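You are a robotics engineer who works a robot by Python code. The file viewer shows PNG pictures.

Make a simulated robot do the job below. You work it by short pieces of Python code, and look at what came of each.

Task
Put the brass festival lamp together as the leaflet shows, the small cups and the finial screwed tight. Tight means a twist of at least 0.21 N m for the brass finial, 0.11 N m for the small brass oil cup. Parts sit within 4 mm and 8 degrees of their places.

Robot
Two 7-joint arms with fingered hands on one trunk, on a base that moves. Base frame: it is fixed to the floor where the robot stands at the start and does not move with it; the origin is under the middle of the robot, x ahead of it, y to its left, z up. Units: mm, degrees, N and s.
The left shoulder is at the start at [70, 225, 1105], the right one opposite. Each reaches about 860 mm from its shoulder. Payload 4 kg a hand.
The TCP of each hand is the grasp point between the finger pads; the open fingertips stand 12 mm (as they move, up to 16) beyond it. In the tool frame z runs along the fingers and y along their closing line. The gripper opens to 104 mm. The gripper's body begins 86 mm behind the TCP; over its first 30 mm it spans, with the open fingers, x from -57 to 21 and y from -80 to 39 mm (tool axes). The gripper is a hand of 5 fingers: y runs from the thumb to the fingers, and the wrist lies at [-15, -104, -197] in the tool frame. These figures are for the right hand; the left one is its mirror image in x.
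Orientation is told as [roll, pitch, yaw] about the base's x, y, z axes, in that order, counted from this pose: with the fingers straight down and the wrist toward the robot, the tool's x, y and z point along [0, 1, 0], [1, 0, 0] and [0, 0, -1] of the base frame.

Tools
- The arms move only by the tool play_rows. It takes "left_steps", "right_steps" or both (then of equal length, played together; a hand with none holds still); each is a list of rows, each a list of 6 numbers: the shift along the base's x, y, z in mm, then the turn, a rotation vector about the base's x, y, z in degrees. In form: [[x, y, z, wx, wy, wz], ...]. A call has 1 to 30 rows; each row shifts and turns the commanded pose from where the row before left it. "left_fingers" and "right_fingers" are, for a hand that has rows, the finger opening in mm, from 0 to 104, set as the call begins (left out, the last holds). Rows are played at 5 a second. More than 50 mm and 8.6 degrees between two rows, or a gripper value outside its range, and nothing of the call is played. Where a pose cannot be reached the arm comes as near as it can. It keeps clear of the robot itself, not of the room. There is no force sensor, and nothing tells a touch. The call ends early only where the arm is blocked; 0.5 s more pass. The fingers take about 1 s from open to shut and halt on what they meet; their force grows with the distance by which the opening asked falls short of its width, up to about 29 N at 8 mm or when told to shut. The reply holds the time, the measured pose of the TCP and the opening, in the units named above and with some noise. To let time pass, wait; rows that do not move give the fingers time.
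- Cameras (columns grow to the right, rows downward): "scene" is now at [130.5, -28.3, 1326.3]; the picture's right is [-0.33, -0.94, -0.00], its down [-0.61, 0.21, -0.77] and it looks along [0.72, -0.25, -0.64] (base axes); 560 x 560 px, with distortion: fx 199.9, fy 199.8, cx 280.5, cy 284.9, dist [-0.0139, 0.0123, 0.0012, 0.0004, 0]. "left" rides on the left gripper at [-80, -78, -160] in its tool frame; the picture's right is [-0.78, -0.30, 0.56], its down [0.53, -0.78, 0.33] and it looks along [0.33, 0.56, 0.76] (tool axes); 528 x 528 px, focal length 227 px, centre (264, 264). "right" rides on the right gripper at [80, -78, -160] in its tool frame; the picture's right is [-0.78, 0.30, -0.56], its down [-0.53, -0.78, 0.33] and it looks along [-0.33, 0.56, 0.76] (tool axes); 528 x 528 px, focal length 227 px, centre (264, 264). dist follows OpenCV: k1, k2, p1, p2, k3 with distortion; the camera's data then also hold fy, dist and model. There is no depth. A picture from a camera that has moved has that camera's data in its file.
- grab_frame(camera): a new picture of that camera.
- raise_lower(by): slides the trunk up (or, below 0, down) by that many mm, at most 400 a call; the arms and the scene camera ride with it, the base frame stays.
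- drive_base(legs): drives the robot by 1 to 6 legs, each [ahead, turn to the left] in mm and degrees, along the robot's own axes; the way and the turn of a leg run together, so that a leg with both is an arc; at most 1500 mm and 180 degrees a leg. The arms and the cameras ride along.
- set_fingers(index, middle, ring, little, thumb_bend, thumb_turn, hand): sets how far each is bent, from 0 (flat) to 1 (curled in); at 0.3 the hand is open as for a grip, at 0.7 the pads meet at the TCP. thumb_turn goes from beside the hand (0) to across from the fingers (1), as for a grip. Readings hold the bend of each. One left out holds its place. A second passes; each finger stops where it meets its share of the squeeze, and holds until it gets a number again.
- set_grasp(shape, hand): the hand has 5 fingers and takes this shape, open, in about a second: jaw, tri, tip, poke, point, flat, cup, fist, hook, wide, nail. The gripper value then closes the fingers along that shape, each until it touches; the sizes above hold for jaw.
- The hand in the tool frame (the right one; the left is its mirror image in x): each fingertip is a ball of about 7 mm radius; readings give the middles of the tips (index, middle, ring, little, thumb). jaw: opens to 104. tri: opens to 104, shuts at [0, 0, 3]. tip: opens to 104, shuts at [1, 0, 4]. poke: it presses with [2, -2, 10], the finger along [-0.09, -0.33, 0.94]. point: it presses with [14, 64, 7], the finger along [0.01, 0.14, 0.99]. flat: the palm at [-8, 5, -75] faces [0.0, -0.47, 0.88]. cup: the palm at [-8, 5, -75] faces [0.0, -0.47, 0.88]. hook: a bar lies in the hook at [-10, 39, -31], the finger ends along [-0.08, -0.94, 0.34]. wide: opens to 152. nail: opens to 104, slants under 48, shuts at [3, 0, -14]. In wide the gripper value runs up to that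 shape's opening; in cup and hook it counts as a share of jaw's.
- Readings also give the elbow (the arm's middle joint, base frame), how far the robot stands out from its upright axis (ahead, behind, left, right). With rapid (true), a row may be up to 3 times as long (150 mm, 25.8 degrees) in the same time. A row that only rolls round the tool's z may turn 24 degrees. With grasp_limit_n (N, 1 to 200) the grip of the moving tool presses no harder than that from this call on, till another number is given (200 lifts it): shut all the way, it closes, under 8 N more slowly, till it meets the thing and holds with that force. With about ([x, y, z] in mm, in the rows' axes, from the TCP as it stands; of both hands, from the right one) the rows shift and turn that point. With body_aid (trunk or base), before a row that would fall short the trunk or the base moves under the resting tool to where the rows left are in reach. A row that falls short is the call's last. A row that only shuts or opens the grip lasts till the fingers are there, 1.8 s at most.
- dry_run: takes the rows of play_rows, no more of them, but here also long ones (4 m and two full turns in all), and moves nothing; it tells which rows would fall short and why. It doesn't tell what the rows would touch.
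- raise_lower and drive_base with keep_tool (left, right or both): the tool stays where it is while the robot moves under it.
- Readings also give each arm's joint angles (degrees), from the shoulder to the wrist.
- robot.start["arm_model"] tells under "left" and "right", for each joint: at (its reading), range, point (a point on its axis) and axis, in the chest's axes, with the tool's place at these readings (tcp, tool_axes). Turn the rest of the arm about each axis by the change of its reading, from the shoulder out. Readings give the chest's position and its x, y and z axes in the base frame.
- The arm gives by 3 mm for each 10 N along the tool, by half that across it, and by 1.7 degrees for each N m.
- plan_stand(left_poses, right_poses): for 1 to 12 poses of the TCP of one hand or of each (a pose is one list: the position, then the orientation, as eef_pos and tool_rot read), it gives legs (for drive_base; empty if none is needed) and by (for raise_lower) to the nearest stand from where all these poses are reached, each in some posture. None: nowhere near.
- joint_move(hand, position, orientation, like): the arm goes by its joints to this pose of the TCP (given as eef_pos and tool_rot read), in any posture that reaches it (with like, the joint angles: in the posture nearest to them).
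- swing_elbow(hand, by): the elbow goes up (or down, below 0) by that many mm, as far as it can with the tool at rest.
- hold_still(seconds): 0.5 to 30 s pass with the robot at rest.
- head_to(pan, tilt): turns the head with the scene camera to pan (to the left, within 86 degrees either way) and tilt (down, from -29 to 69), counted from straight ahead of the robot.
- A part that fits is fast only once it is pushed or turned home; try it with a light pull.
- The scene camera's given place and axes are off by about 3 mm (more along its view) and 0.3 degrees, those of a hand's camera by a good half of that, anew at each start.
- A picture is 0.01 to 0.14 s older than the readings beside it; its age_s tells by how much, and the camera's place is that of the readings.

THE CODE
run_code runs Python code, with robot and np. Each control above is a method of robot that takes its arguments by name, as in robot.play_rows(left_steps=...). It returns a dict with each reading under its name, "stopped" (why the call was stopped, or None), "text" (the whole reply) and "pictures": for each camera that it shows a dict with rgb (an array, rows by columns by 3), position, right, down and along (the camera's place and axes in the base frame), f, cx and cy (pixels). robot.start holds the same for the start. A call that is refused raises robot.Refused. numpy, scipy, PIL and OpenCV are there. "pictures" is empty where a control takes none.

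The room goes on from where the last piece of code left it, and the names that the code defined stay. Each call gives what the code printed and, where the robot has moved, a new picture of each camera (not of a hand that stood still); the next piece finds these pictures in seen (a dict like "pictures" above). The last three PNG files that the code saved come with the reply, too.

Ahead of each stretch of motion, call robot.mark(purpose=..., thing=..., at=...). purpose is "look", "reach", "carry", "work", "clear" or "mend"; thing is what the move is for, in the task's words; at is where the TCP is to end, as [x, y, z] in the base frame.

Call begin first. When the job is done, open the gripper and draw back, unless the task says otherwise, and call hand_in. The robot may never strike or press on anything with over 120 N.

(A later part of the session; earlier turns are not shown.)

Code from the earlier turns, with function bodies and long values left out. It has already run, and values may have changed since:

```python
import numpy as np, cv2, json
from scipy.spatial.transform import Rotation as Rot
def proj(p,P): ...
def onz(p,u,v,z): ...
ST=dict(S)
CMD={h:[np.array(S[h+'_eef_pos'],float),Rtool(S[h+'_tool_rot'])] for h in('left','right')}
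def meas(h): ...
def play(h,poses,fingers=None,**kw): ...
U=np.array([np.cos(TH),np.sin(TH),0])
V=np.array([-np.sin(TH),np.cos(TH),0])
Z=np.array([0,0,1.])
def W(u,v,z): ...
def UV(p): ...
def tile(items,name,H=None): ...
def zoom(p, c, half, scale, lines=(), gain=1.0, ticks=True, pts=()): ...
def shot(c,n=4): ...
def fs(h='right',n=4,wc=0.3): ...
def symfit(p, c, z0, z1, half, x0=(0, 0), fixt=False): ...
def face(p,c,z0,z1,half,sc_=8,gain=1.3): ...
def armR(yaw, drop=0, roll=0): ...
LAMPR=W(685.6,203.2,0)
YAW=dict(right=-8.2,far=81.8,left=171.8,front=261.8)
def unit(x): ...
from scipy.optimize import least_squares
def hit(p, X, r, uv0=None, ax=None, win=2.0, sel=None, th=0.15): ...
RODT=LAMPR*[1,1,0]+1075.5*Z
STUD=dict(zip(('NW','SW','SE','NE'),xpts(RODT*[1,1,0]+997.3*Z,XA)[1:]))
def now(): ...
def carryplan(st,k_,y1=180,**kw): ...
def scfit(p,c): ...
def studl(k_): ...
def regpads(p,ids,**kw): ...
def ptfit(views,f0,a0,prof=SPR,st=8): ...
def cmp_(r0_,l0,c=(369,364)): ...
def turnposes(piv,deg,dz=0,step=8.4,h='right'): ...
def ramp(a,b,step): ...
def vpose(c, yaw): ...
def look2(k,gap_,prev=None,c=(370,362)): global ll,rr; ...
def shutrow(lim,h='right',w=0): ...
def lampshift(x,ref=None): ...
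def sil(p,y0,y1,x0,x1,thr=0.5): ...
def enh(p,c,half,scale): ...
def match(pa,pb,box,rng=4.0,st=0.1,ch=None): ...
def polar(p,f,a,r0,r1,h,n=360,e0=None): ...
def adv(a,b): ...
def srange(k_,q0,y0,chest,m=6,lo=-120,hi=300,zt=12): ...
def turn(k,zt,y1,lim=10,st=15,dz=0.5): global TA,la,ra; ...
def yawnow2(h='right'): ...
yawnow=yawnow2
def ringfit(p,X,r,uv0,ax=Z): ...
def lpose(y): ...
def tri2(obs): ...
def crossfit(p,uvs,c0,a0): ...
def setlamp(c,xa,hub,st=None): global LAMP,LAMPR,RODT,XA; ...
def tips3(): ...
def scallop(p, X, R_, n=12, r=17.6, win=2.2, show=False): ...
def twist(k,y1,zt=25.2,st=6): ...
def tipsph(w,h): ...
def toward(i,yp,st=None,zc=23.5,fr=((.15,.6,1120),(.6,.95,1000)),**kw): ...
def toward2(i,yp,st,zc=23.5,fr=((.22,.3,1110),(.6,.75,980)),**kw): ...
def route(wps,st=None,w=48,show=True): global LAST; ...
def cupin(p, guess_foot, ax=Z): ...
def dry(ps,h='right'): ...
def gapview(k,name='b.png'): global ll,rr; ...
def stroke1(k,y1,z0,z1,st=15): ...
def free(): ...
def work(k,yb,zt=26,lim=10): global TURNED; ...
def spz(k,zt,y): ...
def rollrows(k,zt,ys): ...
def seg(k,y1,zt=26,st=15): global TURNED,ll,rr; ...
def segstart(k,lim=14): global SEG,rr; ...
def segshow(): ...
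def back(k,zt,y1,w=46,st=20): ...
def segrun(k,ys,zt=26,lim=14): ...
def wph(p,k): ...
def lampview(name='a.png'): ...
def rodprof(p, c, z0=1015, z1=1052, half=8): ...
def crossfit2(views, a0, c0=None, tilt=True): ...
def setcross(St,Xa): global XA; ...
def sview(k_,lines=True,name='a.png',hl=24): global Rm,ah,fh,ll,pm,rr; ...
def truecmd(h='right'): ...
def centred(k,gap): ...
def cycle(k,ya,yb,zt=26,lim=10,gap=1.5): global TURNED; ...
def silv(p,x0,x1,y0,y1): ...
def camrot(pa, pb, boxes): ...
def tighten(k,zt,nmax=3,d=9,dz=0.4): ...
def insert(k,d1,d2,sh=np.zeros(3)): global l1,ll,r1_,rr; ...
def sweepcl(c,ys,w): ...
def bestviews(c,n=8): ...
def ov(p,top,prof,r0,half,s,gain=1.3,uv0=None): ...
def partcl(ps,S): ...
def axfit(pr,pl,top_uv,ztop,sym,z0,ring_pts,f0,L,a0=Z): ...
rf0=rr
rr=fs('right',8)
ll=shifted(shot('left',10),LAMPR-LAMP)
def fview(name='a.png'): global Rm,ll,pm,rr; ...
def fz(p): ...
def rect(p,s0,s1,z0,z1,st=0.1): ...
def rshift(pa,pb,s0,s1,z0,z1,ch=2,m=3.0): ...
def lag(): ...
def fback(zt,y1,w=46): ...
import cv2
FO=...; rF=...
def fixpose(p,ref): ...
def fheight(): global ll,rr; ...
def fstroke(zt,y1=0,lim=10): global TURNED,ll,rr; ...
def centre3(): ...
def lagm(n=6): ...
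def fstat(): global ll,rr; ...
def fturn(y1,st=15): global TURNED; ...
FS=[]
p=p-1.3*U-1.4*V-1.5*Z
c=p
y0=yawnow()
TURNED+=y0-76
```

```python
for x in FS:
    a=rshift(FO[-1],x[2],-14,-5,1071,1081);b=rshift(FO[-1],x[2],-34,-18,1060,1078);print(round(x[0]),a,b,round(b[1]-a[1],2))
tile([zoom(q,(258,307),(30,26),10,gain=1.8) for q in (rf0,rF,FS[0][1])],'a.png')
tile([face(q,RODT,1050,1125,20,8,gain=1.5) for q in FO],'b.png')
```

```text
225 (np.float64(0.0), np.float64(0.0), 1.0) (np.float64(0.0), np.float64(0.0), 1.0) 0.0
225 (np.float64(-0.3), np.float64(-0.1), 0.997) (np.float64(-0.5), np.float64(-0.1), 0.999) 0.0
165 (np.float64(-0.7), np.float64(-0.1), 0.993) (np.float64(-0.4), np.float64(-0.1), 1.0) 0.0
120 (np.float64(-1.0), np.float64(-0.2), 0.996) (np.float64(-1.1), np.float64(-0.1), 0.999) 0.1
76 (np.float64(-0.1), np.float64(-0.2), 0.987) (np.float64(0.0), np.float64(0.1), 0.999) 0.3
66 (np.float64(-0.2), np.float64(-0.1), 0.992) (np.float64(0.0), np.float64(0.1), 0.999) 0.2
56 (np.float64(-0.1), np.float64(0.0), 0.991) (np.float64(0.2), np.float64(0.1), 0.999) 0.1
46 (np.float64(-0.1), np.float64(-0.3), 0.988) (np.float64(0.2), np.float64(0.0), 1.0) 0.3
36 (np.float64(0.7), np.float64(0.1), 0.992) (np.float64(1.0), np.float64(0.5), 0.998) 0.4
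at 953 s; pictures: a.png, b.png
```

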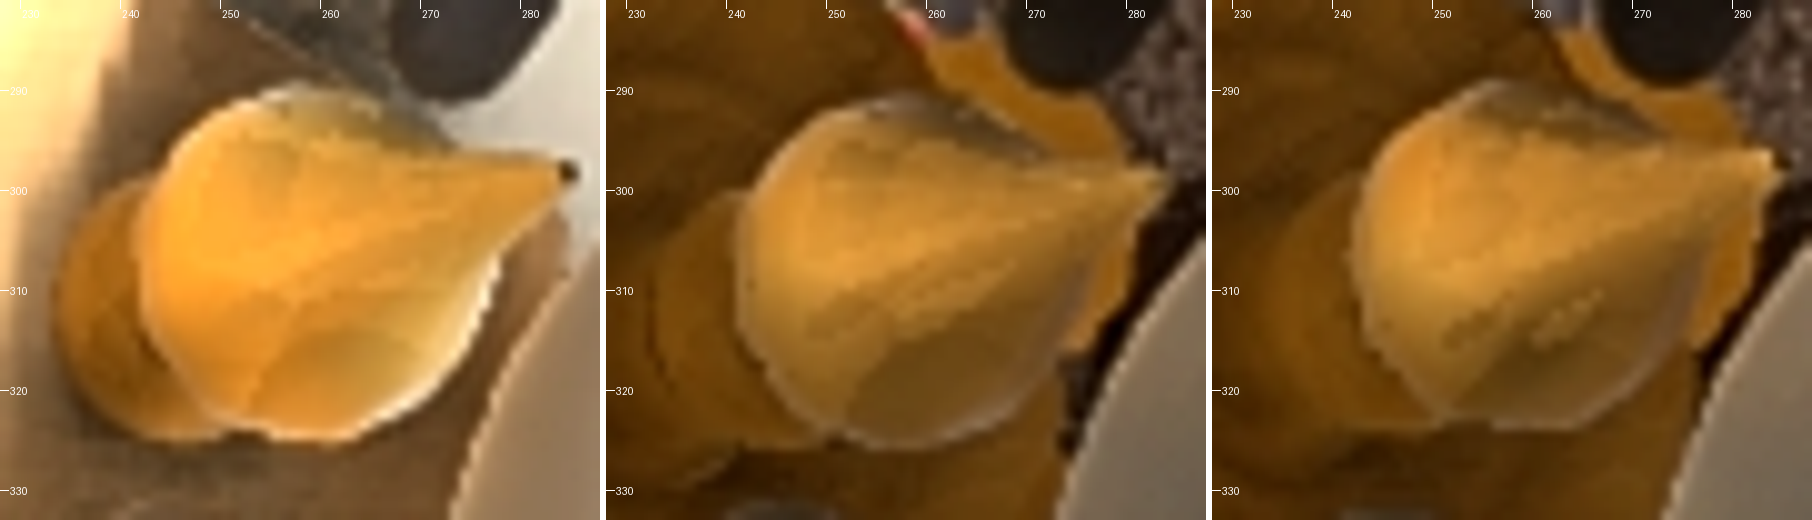

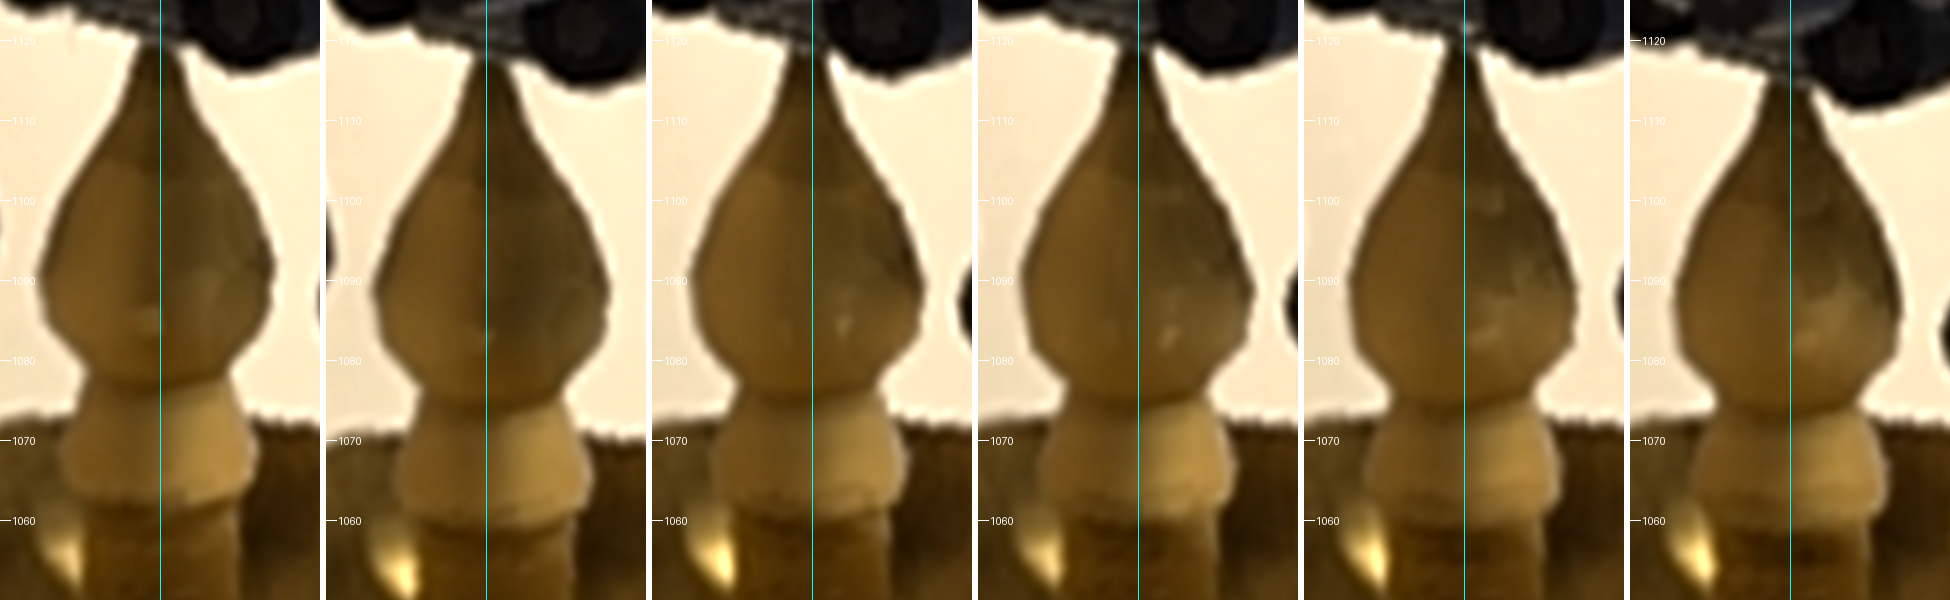

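```python
if dry([vpose(CMD['right'][0],y) for y in (25,15,5,-5,-15)]):
  for i in range(3):
    lg=fturn(yawnow()-10,5)
    m=np.array(match(FO[0],ll,(283,345,326,392))[0])-np.array(match(FO[0],ll,(120,330,200,420))[0])
    if tips3()[2][0]<-2.5 or ST['right_width']<16.5 or lg>0.85 or np.abs(m).max()>1.2:break
tile([zoom(x[1],(258,307),(26,24),7,gain=1.8) for x in FS[-5:]],'a.png')
for x in FS[-3:]:
    a=rshift(FO[-1],x[2],-14,-5,1071,1081);b=rshift(FO[-1],x[2],-34,-18,1060,1078);print(round(x[0]),a,b,round(b[1]-a[1],2))
```

```text
every row is in reach
yaw 26 turned 1474.0 lag (0.4, 0.0, array([-4. ,  4.2,  2. ])) [[7.5, 14.8, 3.9], [-8.9, 17.9, 3.2], [-1.3, -15.4, 2.1]] w 19.4 c [-3.5  1.6 17.2] cupL [ 0.4 -0.2] foot [ 0.4 -0.2] NW [ 0.3 -0.1]
yaw 16 turned 1484.0 lag (0.5, 0.0, array([-3.7,  3.6,  3. ])) [[8.8, 14.8, 2.6], [-8.9, 17.9, 3.2], [-1.3, -15.4, 2.1]] w 19.3 c [-2.6  1.8 17.3] cupL [ 0.5 -0.2] foot [ 0.4 -0.1] NW [ 0.4 -0.1]
yaw 6 turned 1494.0 lag (0.6, 0.0, array([-2.4,  4.4,  3.4])) [[7.6, 14.0, 3.4], [-8.9, 17.9, 3.2], [-2.1, -16.7, 1.8]] w 19.5 c [-4.2  0.9 17.7] cupL [ 0.5 -0.1] foot [ 0.4 -0.1] NW [ 0.4 -0.1]
26 (np.float64(0.8), np.float64(0.3), 0.992) (np.float64(1.3), np.float64(0.6), 0.998) 0.3
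16 (np.float64(1.0), np.float64(0.3), 0.993) (np.float64(1.8), np.float64(0.9), 0.997) 0.6
6 (np.float64(0.9), np.float64(0.2), 0.992) (np.float64(1.8), np.float64(0.7), 0.998) 0.5
at 955 s; pictures: scene, right, a.png
```

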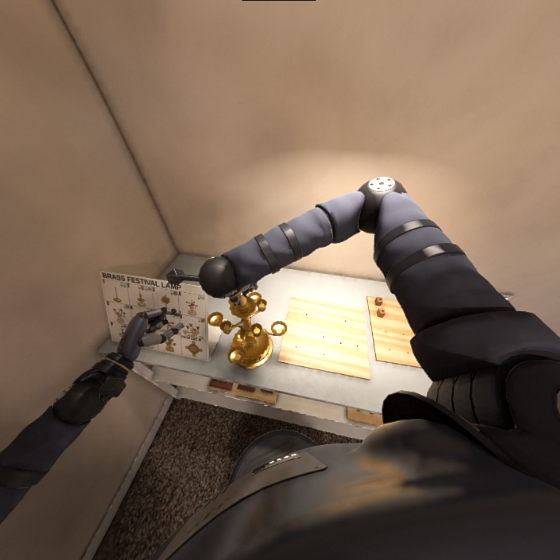

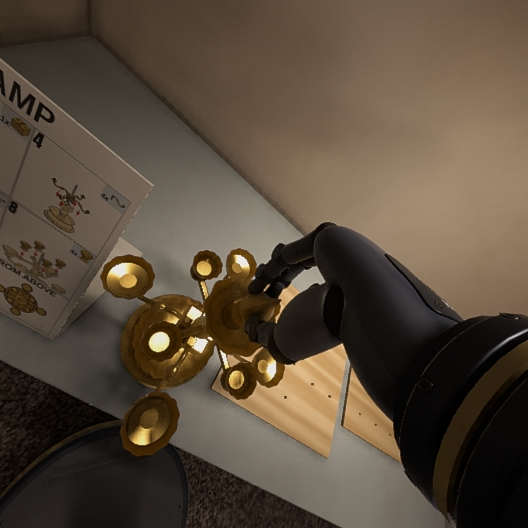

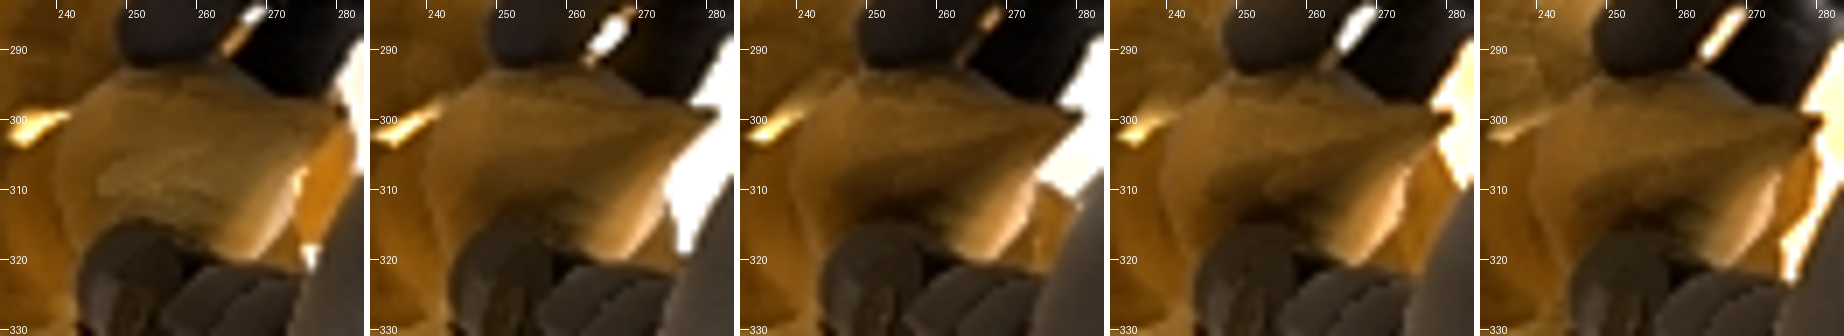

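```python
for i in range(2):
    lg=fturn(yawnow()-9.5,5)
    m=np.array(match(FO[0],ll,(283,345,326,392))[0])-np.array(match(FO[0],ll,(120,330,200,420))[0])
    if tips3()[2][0]<-4.5 or ST['right_width']<16.5 or lg>1.1 or np.abs(m).max()>1.3:break
print(ST['right_joint angles'])
tile([zoom(x[1],(258,307),(26,24),7,gain=1.8) for x in FS[-5:]],'a.png')
tile([face(x[2],RODT,1030,1115,42,5.5,gain=1.4) for x in FS[-4:]],'b.png')
for x in FS[-3:]:
    a=rshift(FO[-1],x[2],-14,-5,1071,1081);b=rshift(FO[-1],x[2],-34,-18,1060,1078);print(round(x[0]),a,b,round(b[1]-a[1],2))
```

```text
yaw -3 turned 1503.5 lag (0.3, 0.0, array([-1.9,  3.8,  3.2])) [[9.1, 14.5, 3.4], [-8.9, 17.9, 3.2], [-2.1, -16.7, 1.8]] w 18.9 c [-2.7  1.1 17.9] cupL [0.8 0. ] foot [ 0.6 -0.1] NW [ 0.8 -0.1]
yaw -13 turned 1513.0 lag (0.4, 0.0, array([-1.4,  3.4,  3.2])) [[9.1, 14.5, 3.4], [-8.9, 17.9, 3.2], [-2.1, -16.7, 1.8]] w 18.8 c [-2.7  1.1 17.9] cupL [1.1 0.1] foot [ 0.8 -0.1] NW [1.2 0.1]
[97.5, 15.0, -106.2, 106.9, 67.0, -101.2, 137.1]
6 (np.float64(0.9), np.float64(0.2), 0.992) (np.float64(1.8), np.float64(0.7), 0.998) 0.5
-3 (np.float64(1.1), np.float64(0.1), 0.996) (np.float64(2.1), np.float64(0.5), 0.998) 0.4
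-13 (np.float64(1.4), np.float64(0.1), 0.992) (np.float64(2.5), np.float64(0.4), 0.998) 0.3
at 956 s; pictures: scene, right, a.png, b.png
```

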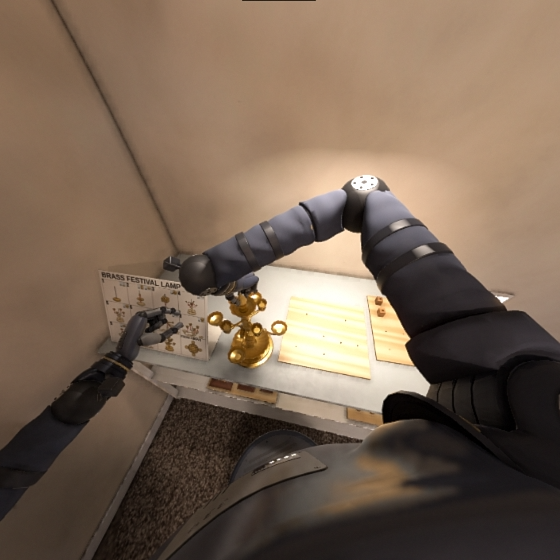

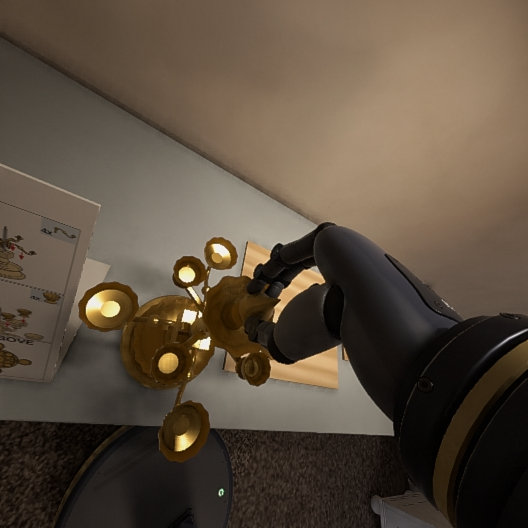

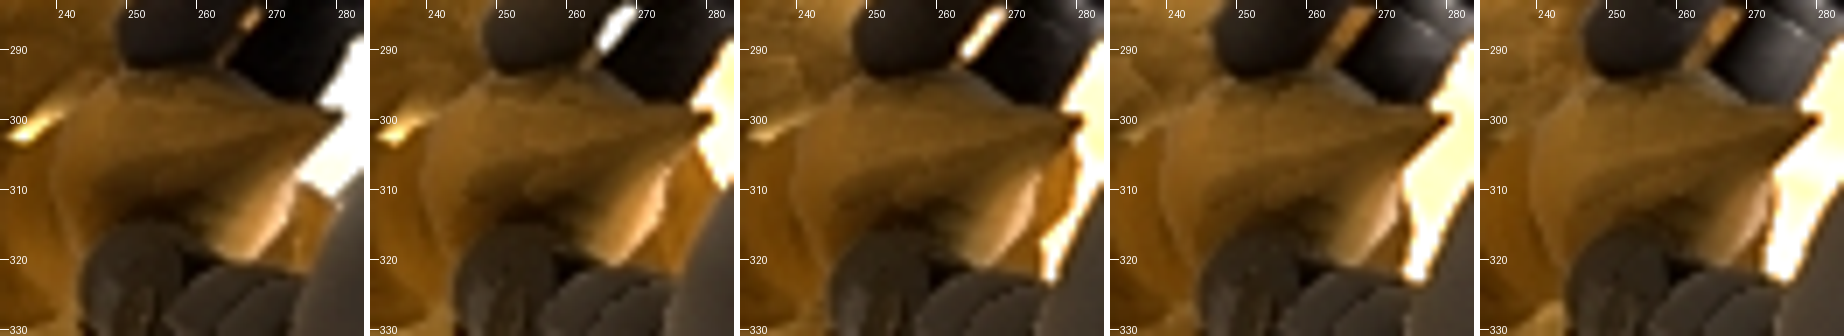

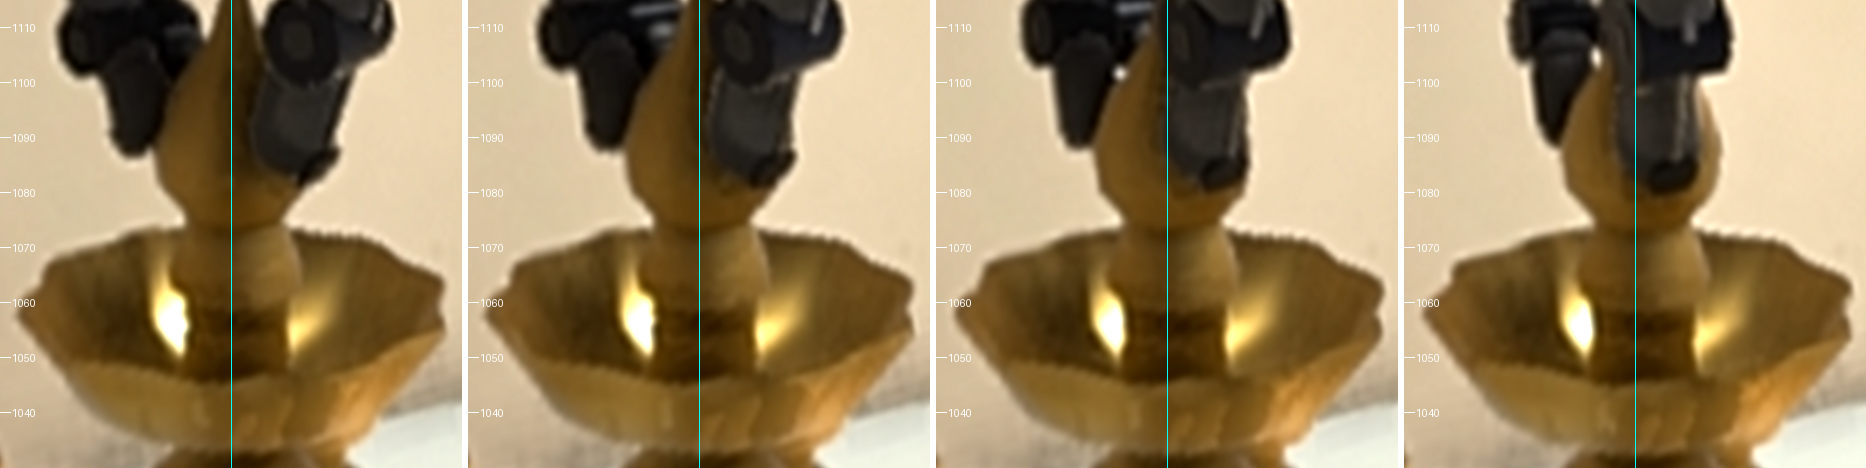

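```python
def world_pts(p,uv):
    # rough 3D place of background pixels: leaflet, table or floor
    out=[];C=p['position']
    for u,v in uv:
        X=onz(p,u,v,785.0);T=UV(X);d=unit(X-C)
        ray=np.array([(u-p['cx'])/p['f'],(v-p['cy'])/p['f'],1])@np.array([p['right'],p['down'],p['along']])
        if ray[2]>-0.15:out.append([np.nan]*3);continue
        a=W(595,400,781);n=unit(np.cross(W(747,400,1047)-a,V));t=((a-C)@n)/(ray@n);L=C+t*ray;Lt=UV(L)
        if t>0 and 365<Lt[1]<760 and 781<Lt[2]<1047:X=L
        elif T[0]<535:X=onz(p,u,v,0.0)
        elif T[0]>1160:X=np.array([np.nan]*3)
        out.append(X)
    return np.array(out)
def spring(pa,pb,show=None):
    A,B=[cv2.cvtColor(np.clip(q['rgb'],0,255).astype(np.uint8),cv2.COLOR_RGB2GRAY) for q in (pa,pb)]
    B=np.clip(B.astype(float)*A.mean()/B.mean(),0,255).astype(np.uint8)
    M=np.full(A.shape,255,np.uint8);cv2.fillPoly(M,[np.array([(225,250),(300,205),(350,205),(470,300),(528,295),(528,528),(380,528),(375,420),(330,370),(225,385)])],0)
    for X,r in [(LAMPR+800*Z,62)]+[(s+20*Z,32) for s in STUD.values()]+[(LAMPR+armR(y)@np.array([108,0,955]),42) for y in YAW.values()]+[(RODT,52)]:
        c=proj(pa,X);cv2.circle(M,(int(c[0]),int(c[1])),r,0,-1)
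    P=cv2.goodFeaturesToTrack(A,500,0.003,7,mask=M,blockSize=7);Q,st,er=cv2.calcOpticalFlowPyrLK(A,B,P,None,winSize=(15,15),maxLevel=2,criteria=(3,40,0.002))
    P,Q=P[st[:,0]==1,0]+.5,Q[st[:,0]==1,0]+.5;X=world_pts(pa,P);ok=np.isfinite(X).all(1);P,Q,X=P[ok],Q[ok],X[ok]
    C=pa['position'];Rc=np.array([pa['right'],pa['down'],pa['along']]);T0=pa['tool'][0] if 'tool' in pa else C
    def pr(y):
        Rr=Rot.from_rotvec(np.radians(y[:3])).as_matrix();Cn=T0+Rr@(C-T0)+y[3:];c=(X-Cn)@(Rc@Rr.T).T;return c[:,:2]/c[:,2:]*pa['f']
    b=pr(np.zeros(6));o=least_squares(lambda y:(pr(y)-b-(Q-P)).ravel(),np.zeros(6),loss='cauchy',f_scale=0.1)
    J=o.jac;s=np.median(np.abs(o.fun))*1.5;sd=np.sqrt(np.diag(np.linalg.inv(J.T@J)))*s
    print('n',len(P),'rot',o.x[:3].round(3),'sd',sd[:3].round(3),'shift',UV(o.x[3:]).round(2),'res',round(s,3));return o.x
rT0=fs('right',10,wc=0);lT0=fixpose(shot('left',8),FO[0]);print(lag(),ST['right_joint angles'])
robot.mark(purpose='work',thing='brass finial',at=CMD['right'][0].round().tolist())
play('right',[tuple(CMD['right'])],46)
rT1=fs('right',10,wc=0);lT1=fixpose(shot('left',8),FO[0]);print(lag(),ST['right_joint angles'],ST['right_width'],UV(meas('right')[0]-CMD['right'][0]))
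y_=spring(rT0,rT1);print('torque',-y_[2]/1.7)
print('lamp',match(lT0,lT1,(283,345,326,392)),match(lT0,lT1,(300,440,400,500)),match(lT0,lT1,(120,330,200,420)))
a=rshift(FO[-1],lT1,-14,-5,1071,1081);b=rshift(FO[-1],lT1,-34,-18,1060,1078);print(a,b)
```

```text
0.4 [97.5, 15.0, -106.2, 106.9, 67.0, -101.2, 137.1]
0.3 [97.2, 14.9, -106.4, 106.7, 67.1, -101.6, 136.8] 46.9 [-0.4 -1.2 -0.3]
n 298 rot [-0.7  0.2 -0.1] sd [0. 0. 0.] shift [ 1.3 -4.1 -2.9] res 0.068
torque 0.0765826775867242
lamp ([-0.5, 0.38], 0.994) ([-0.25, 0.38], 0.993) ([-0.5, 0.44], 0.99)
(np.float64(0.9), np.float64(0.1), 0.995) (np.float64(1.7), np.float64(0.3), 0.999)
at 958 s; pictures: scene, right
```

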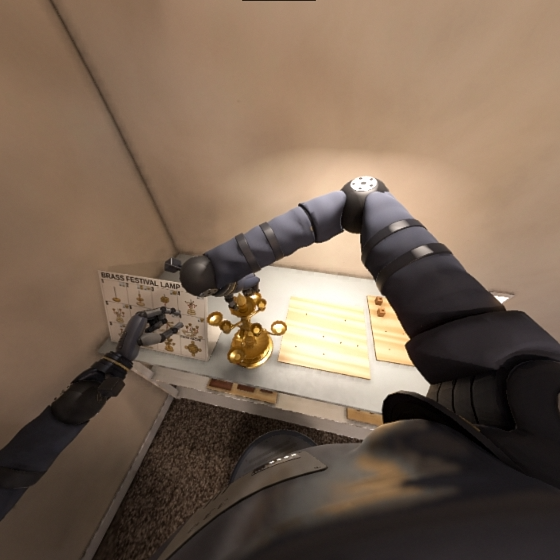

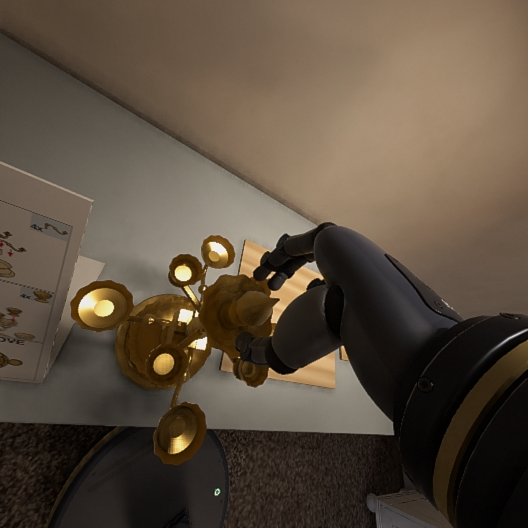

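```python
print(UV(truecmd().mean(0)),UV(CMD['right'][0]-RODT))
c=CMD['right'][0].copy();c2=RODT*[1,1,0]+1.6*U+0.2*V+1090.2*Z
y0=yawnow();ps=[vpose(c2,y0+4)]+[vpose(c2,y) for y in ramp(y0+4,215,20)]
if dry(ps):
    robot.mark(purpose='reach',thing='brass finial',at=c2.round().tolist())
    play('right',ps);s=fheight();print(lag(),UV(rr['tool'][0]-RODT))
    for b in ((-34,-18,1060,1078),(18,34,1060,1078),(-42,-25,1040,1064),(25,42,1040,1064),(-19,-10,1005,1030)):print(b,rshift(FO[-2],ll,*b))
    print(rshift(FO[-2],ll,-17,17,1073,1109))
    tile([zoom(rr,(255,308),(45,45),8,gain=1.8),face(FO[-2],RODT,1000,1112,44,6.4,gain=1.5),face(ll,RODT,1000,1112,44,6.4,gain=1.5)],'b.png')
```

```text
[ 0.4 -0.5  0.2] [ 1.1 -1.4 14.9]
every row is in reach
  finial (np.float64(0.8), np.float64(-3.3), 0.959) dish (np.float64(2.5), np.float64(0.5), 0.998) sunk 3.8 per turn 1.0
0.3 [ 1.3 -0.4 15.7]
(-34, -18, 1060, 1078) (np.float64(2.4), np.float64(0.6), 0.998)
(18, 34, 1060, 1078) (np.float64(-3.0), np.float64(1.5), 0.926)
(-42, -25, 1040, 1064) (np.float64(1.0), np.float64(0.4), 0.995)
(25, 42, 1040, 1064) (np.float64(0.7), np.float64(0.0), 0.992)
(-19, -10, 1005, 1030) (np.float64(0.8), np.float64(0.3), 0.99)
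(np.float64(0.8), np.float64(-0.1), 0.964)
at 962 s; pictures: scene, right, b.png
```

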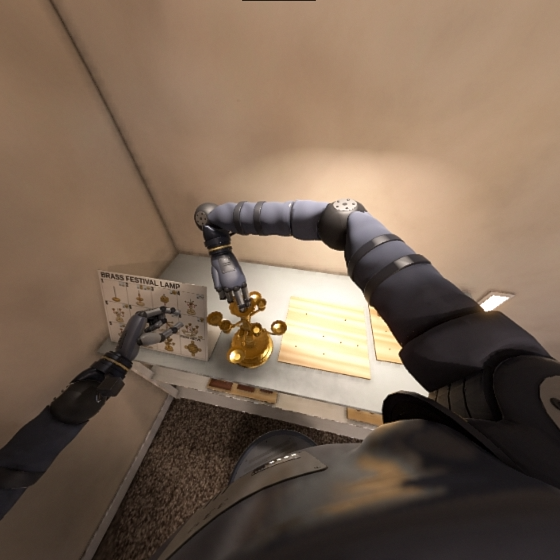

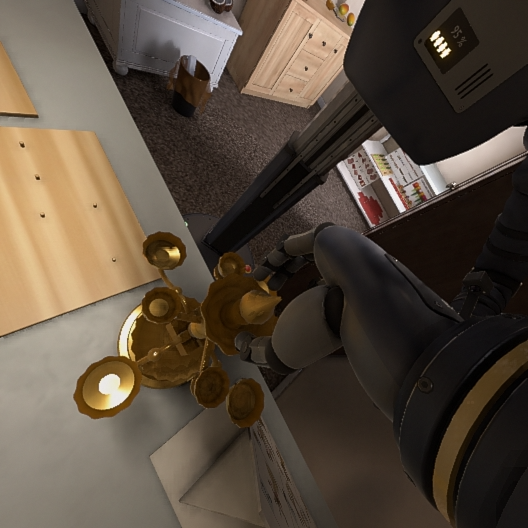

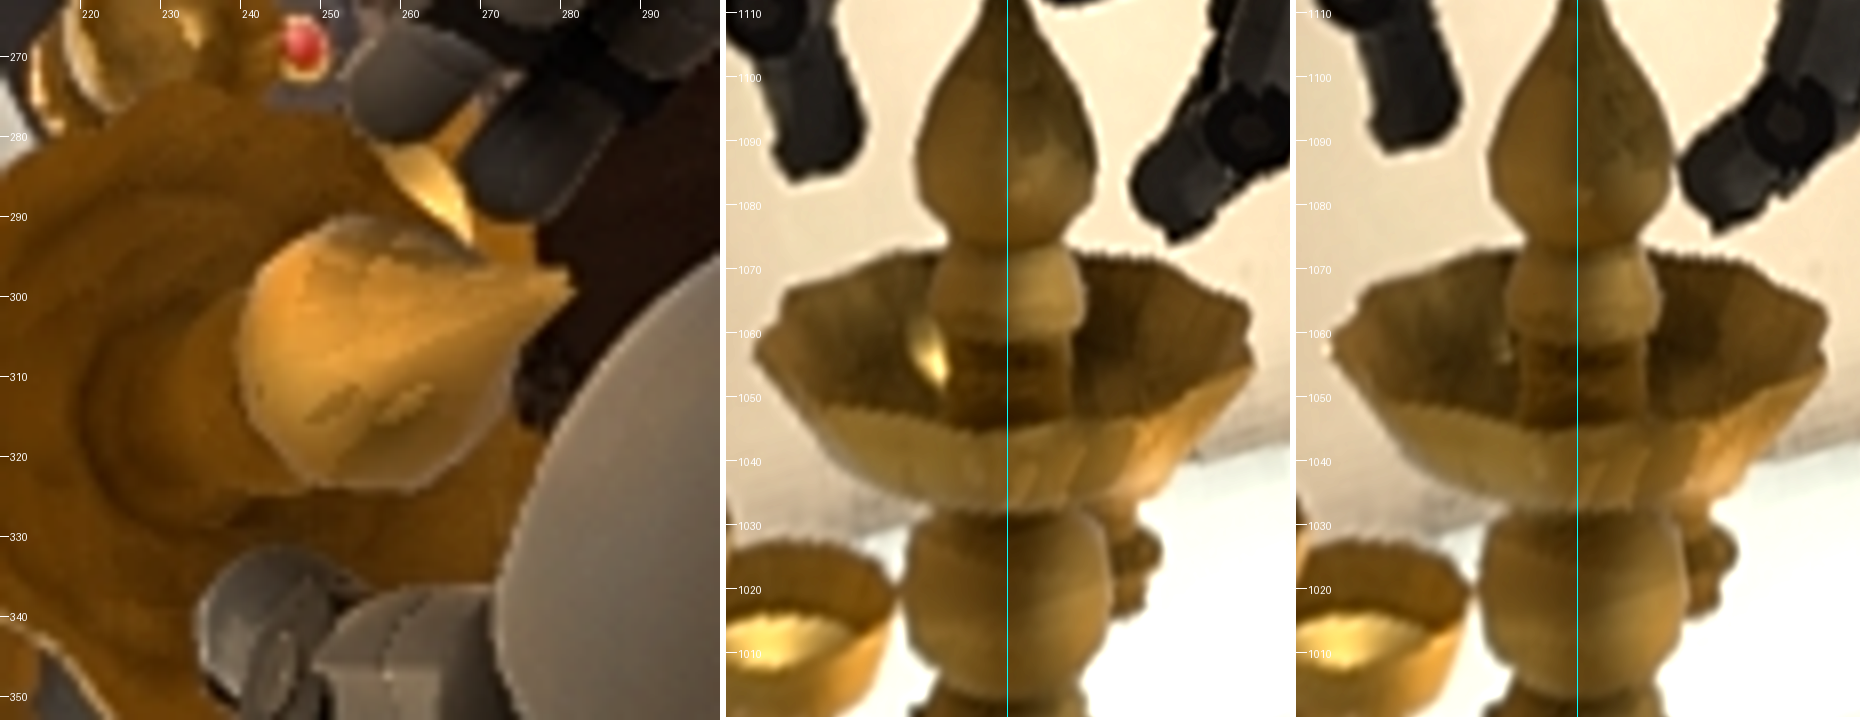

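```python
pm,Rm=rr['tool']
ub=hit(rr,RODT*[1,1,0]+1087*Z,14.6,win=3);Xb=onz(rr,*ub,1087);tb=Rm.T@(Xb-pm);tt=Rm.T@(onz(rr,281.0,298.8,1122.4)-pm);print('bulb',tb,'tip',tt)
print(symfit(ll,RODT,1076,1108,16,fixt=True))
off=(tb+tt)/2*[1,1,0];p,R_=CMD['right'];print(UV(R_@off))
```

```text
bulb [-0.8  0.3  4.2] tip [  0.4  -1.1 -31.2]
([0.6, -1.69], np.float64(0.0141))
[0.2 0.4 0. ]
at 962 s; pictures: none, as the robot has not moved
```

```python
def snap():
    r=fs('right',8,wc=0);l=fixpose(shot('left',6),FO[0]);return dict(y=yawnow(),r=r,l=l,q=list(ST['right_joint angles']),lag=lag(),t=tips3().tolist(),w=ST['right_width'],off=UV(meas('right')[0]-CMD['right'][0]).round(1))
def spring2(pa,pb,dy):
    # as spring, for a commanded roll dy between the pictures: returns the hand's true turn about the vertical
    T0=pa['tool'][0];C=pa['position'];Rc=np.array([pa['right'],pa['down'],pa['along']]);f=pa['f'];cc=np.array([pa['cx'],pa['cy']])
    A,B=[cv2.cvtColor(np.clip(q['rgb'],0,255).astype(np.uint8),cv2.COLOR_RGB2GRAY) for q in (pa,pb)]
    M=np.full(A.shape,255,np.uint8);cv2.fillPoly(M,[np.array([(215,250),(290,190),(360,190),(480,285),(528,280),(528,528),(365,528),(360,430),(320,385),(215,395)])],0);M[:,400:]=0
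    for X,r in [(LAMPR+800*Z,62)]+[(s+20*Z,34) for s in STUD.values()]+[(LAMPR+armR(y)@np.array([108,0,955]),46) for y in YAW.values()]+[(RODT,52)]:
        c=proj(pa,X);cv2.circle(M,(int(c[0]),int(c[1])),r,0,-1)
    P=cv2.goodFeaturesToTrack(A,600,0.002,6,mask=M,blockSize=7)[:,0];X=world_pts(pa,P+.5);ok=np.isfinite(X).all(1);P,X=P[ok],X[ok]
    def pr(y):
        Rr=Rot.from_rotvec(np.radians(y[:3])).as_matrix();Cn=T0+Rr@(C-T0)+y[3:];c=(X-Cn)@(Rc@Rr.T).T;return c[:,:2]/c[:,2:]*f
    b=pr(np.zeros(6));y0=np.array([0,0,dy,0,0,0.]);G=(P+pr(y0)-b).astype(np.float32)
    Q,st,er=cv2.calcOpticalFlowPyrLK(A,B,P[:,None].astype(np.float32),G[:,None].copy(),winSize=(13,13),maxLevel=1,criteria=(3,40,0.002),flags=cv2.OPTFLOW_USE_INITIAL_FLOW)
    Q=Q[:,0];w=(st[:,0]==1)&(np.linalg.norm(Q-G,axis=1)<8)&(Q>8).all(1)&(Q<520).all(1)
    o=least_squares(lambda y:(pr(y)-b-(Q-P))[w].ravel(),y0,loss='cauchy',f_scale=0.15);return o.x,int(w.sum()),float(np.median(np.abs(o.fun)))
def report(a,b):
    x,n,s=spring2(a['r'],b['r'],b['y']-a['y']);m=[np.array(match(a['l'],b['l'],bx)[0]) for bx in ((120,330,200,420),(283,345,326,392),(300,440,400,500))]
    print('yaw',round(b['y'],1),'true turn',x[2].round(2),'short by',round(x[2]-(b['y']-a['y']),2),'tilt',x[:2].round(2),'shift',UV(x[3:]).round(1),n,round(s,2),'| lag',b['lag'],b['t'],b['w'],'leaflet',m[0],'cupL',m[1],'foot',m[2]);return x[2]-(b['y']-a['y'])
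TS=[snap()]
robot.mark(purpose='work',thing='brass finial',at=CMD['right'][0].round().tolist())
shutrow(29);TS.append(snap());report(TS[-2],TS[-1]);cum=0
for i in range(4):
    c=CMD['right'][0];play('right',[vpose(c,yawnow()-4)]);TS.append(snap());cum+=report(TS[-2],TS[-1]);print('   cum',round(cum,2))
    if TS[-1]['t'][2][0]<-5 or TS[-1]['w']<16:break
tile([zoom(x['r'],(258,307),(26,24),7,gain=1.8) for x in TS[-5:]],'a.png')
```

```text
yaw 215.0 true turn -0.09 short by -0.09 tilt [-0.1 -0.1] shift [1.1 0.1 0.3] 468 0.07 | lag 0.1 [[9.8, 15.0, 2.6], [-9.5, 19.2, 2.9], [0.0, -16.3, 2.1]] 20.0 leaflet [0. 0.] cupL [ 0.1 -0.1] foot [0.  0.1]
yaw 211.0 true turn -3.55 short by 0.45 tilt [-0.1  0. ] shift [-1.9  3.  -3.6] 411 0.16 | lag 0.5 [[9.8, 15.0, 2.6], [-9.5, 19.2, 2.9], [0.0, -16.3, 2.1]] 18.7 leaflet [-0.1  0. ] cupL [-0.1  0. ] foot [-0.1  0. ]
   cum 0.45
yaw 207.0 true turn -4.3 short by -0.3 tilt [0.1 0. ] shift [-1.6  2.6 -3. ] 447 0.18 | lag 0.2 [[9.8, 15.0, 2.6], [-9.5, 19.2, 2.9], [0.0, -16.3, 2.1]] 18.7 leaflet [-0.1  0.1] cupL [-0.3  0. ] foot [-0.3 -0.1]
   cum 0.15
yaw 203.0 true turn -3.49 short by 0.51 tilt [-0.2  0.1] shift [-0.9  0.4 -1.2] 494 0.11 | lag 0.6 [[9.8, 15.0, 2.6], [-9.5, 19.2, 2.9], [0.0, -16.3, 2.1]] 18.7 leaflet [0.1 0. ] cupL [ 0.1 -0.1] foot [0.1 0. ]
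   cum 0.66
yaw 199.0 true turn -4.24 short by -0.24 tilt [0. 0.] shift [-0.6  0.8 -1.1] 509 0.12 | lag 0.4 [[8.8, 15.0, 3.1], [-9.5, 19.2, 2.9], [0.0, -16.3, 2.1]] 18.7 leaflet [-0.1  0.1] cupL [-0.2  0. ] foot [-0.2 -0.1]
   cum 0.42
at 966 s; pictures: scene, right, a.png
```

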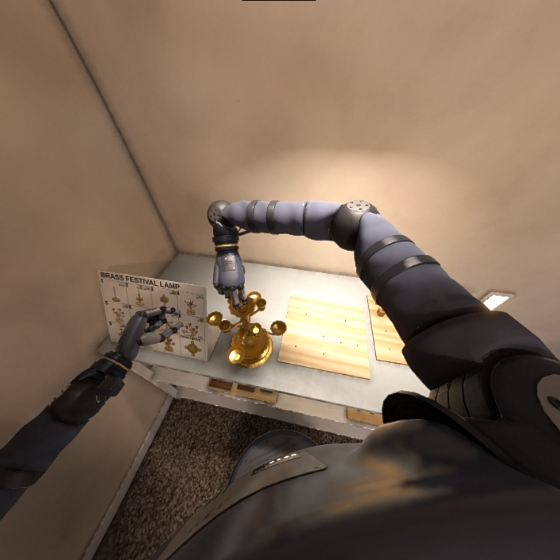

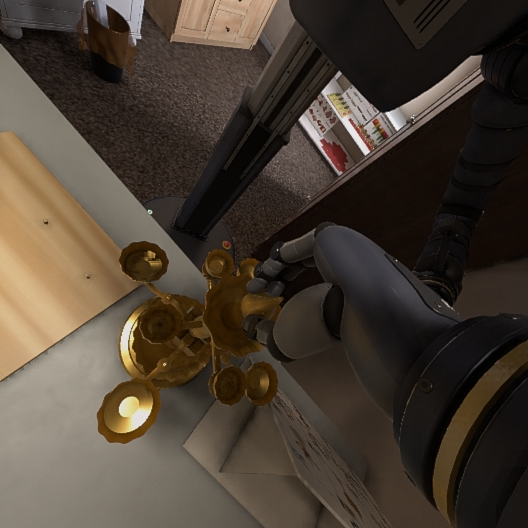

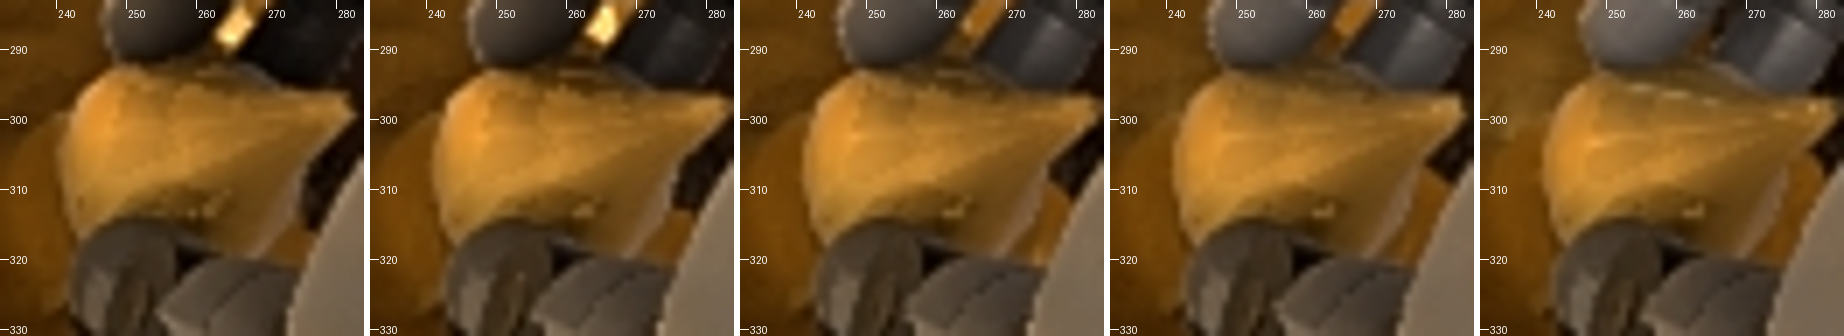

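```python
TURNED=1513+16;FS=[];fstat()
for i in range(5):
    lg=fturn(yawnow()-14,7)
    m=np.array(match(FS[0][2],ll,(283,345,326,392))[0])-np.array(match(FS[0][2],ll,(120,330,200,420))[0])
    if tips3()[2][0]<-2.4 or ST['right_width']<16.5 or lg>0.95 or np.abs(m).max()>1.2:break
tile([zoom(x[1],(258,307),(26,24),6,gain=1.8) for x in FS[-6:]],'a.png')
tile([face(x[2],RODT,1030,1115,42,3.8,gain=1.4) for x in FS[-6:]],'b.png')
for x in FS:
    a=rshift(FO[-1],x[2],-14,-5,1071,1081);b=rshift(FO[-1],x[2],-34,-18,1060,1078);c_=rshift(FO[-1],x[2],-19,-10,1005,1030);print(round(x[0]),a,b,c_)
```

```text
yaw 199 turned 1529 lag (0.4, 0.0, array([ 1.1, -3. ,  1.8])) [[8.8, 15.0, 3.1], [-9.5, 19.2, 2.9], [0.0, -16.3, 2.1]] w 18.7 c [-3.9  1.7 18.4] cupL [ 0.6 -0.1] foot [ 0.5 -0.3] NW [0.4 0. ]
yaw 185 turned 1543.0 lag (0.6, 0.0, array([ 0.4, -3. ,  1.6])) [[8.9, 14.6, 3.1], [-9.5, 19.2, 2.9], [0.0, -16.3, 2.1]] w 18.8 c [-4.1  1.6 18.4] cupL [ 0.2 -0.2] foot [ 0.2 -0.2] NW [-0.3  0. ]
yaw 171 turned 1557.0 lag (0.4, 0.0, array([-0.9, -2.6,  1.1])) [[8.9, 14.6, 3.1], [-9.5, 19.2, 2.9], [0.0, -16.3, 2.1]] w 18.8 c [-4.1  1.6 18.4] cupL [-0.4 -0.4] foot [-0.3 -0.3] NW [-1.6 -0.1]
yaw 157 turned 1571.0 lag (0.5, 0.0, array([-1.6, -3.2,  1.2])) [[8.9, 14.6, 3.1], [-9.5, 19.2, 2.9], [0.0, -16.3, 2.1]] w 18.8 c [-4.1  1.6 18.4] cupL [-0.9 -0.7] foot [-0.9 -0.4] NW [-2.4 -0.3]
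199 (np.float64(-0.7), np.float64(-0.2), 0.998) (np.float64(-0.3), np.float64(-0.1), 1.0) (np.float64(-0.5), np.float64(-0.4), 0.985)
185 (np.float64(-1.2), np.float64(-0.5), 0.994) (np.float64(-0.8), np.float64(-0.4), 0.998) (np.float64(-0.9), np.float64(-0.6), 0.975)
171 (np.float64(-2.1), np.float64(-0.8), 0.993) (np.float64(-1.3), np.float64(-0.6), 0.998) (np.float64(-1.6), np.float64(-1.0), 0.946)
157 (np.float64(-2.6), np.float64(-0.7), 0.99) (np.float64(-1.5), np.float64(-0.7), 0.997) (np.float64(-1.7), np.float64(-1.2), 0.894)
at 968 s; pictures: scene, right, a.png, b.png
```

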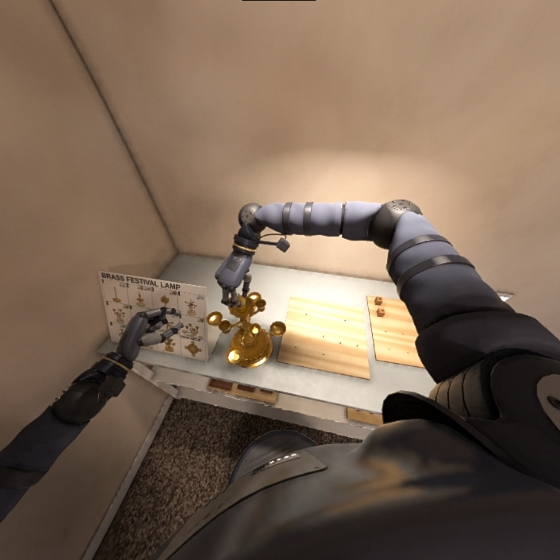

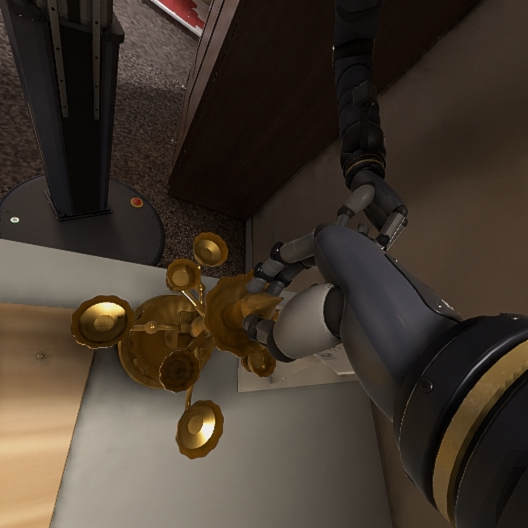

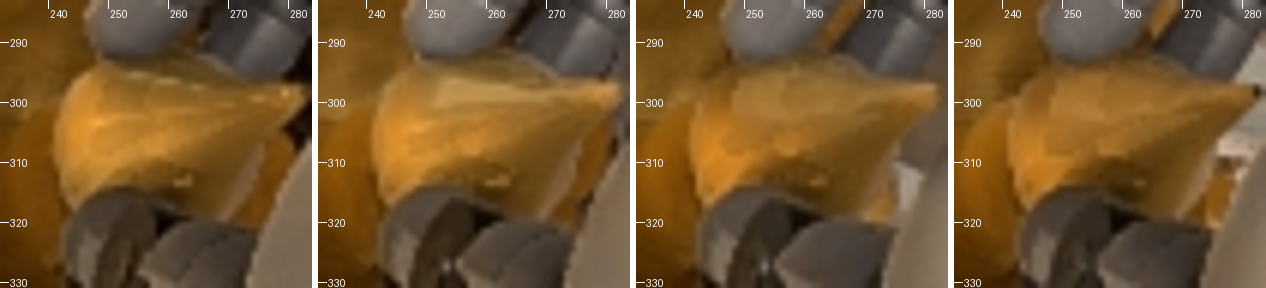

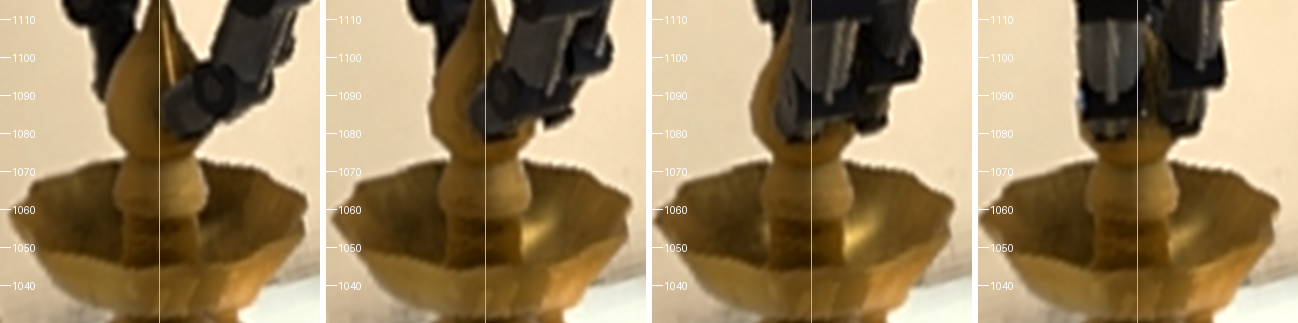

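```python
tile([zoom(q,(250,310),(50,45),4.8,gain=1.8) for q in (rT0,rT1,TS[0]['r'],TS[1]['r'])],'a.png')
tile([zoom(q,(370,400),(120,125),3.9,gain=1.3) for q in (FO[-1],FS[-1][2])],'b.png')
for nm,b in (('cupL',(283,345,326,392)),('dishL',(305,420,345,480)),('hub',(360,395,415,432)),('cupF',(350,318,380,340)),('leaflet',(120,330,200,420)),('NE',(333,305,358,335)),('NW',(350,345,380,385)),('SW',(445,345,485,385))):
    print(nm,[match(FO[-1],x[2],b,4)[0] for x in FS])
```

```text
cupL [[-0.62, -0.06], [-0.94, -0.25], [-1.62, -0.44], [-1.94, -0.94]]
dishL [[-0.69, -0.69], [-0.88, -0.62], [-1.31, -0.25], [-1.56, 0.0]]
hub [[-0.69, 0.06], [-1.25, -0.12], [-2.0, -0.44], [-1.44, -0.5]]
cupF [[-0.38, 0.06], [-0.62, 0.06], [-1.06, 0.19], [-1.0, 0.12]]
leaflet [[-0.38, 0.12], [-0.31, 0.06], [-0.31, 0.06], [-0.19, 0.06]]
NE [[-0.44, 0.06], [-0.75, 0.06], [-1.25, 0.06], [-1.38, 0.0]]
NW [[-1.0, 0.12], [-1.69, 0.0], [-2.94, -0.06], [-3.62, -0.31]]
SW [[-0.81, 0.12], [-1.75, 0.06], [-3.12, 0.06], [-3.31, 0.38]]
at 968 s; pictures: a.png, b.png
```

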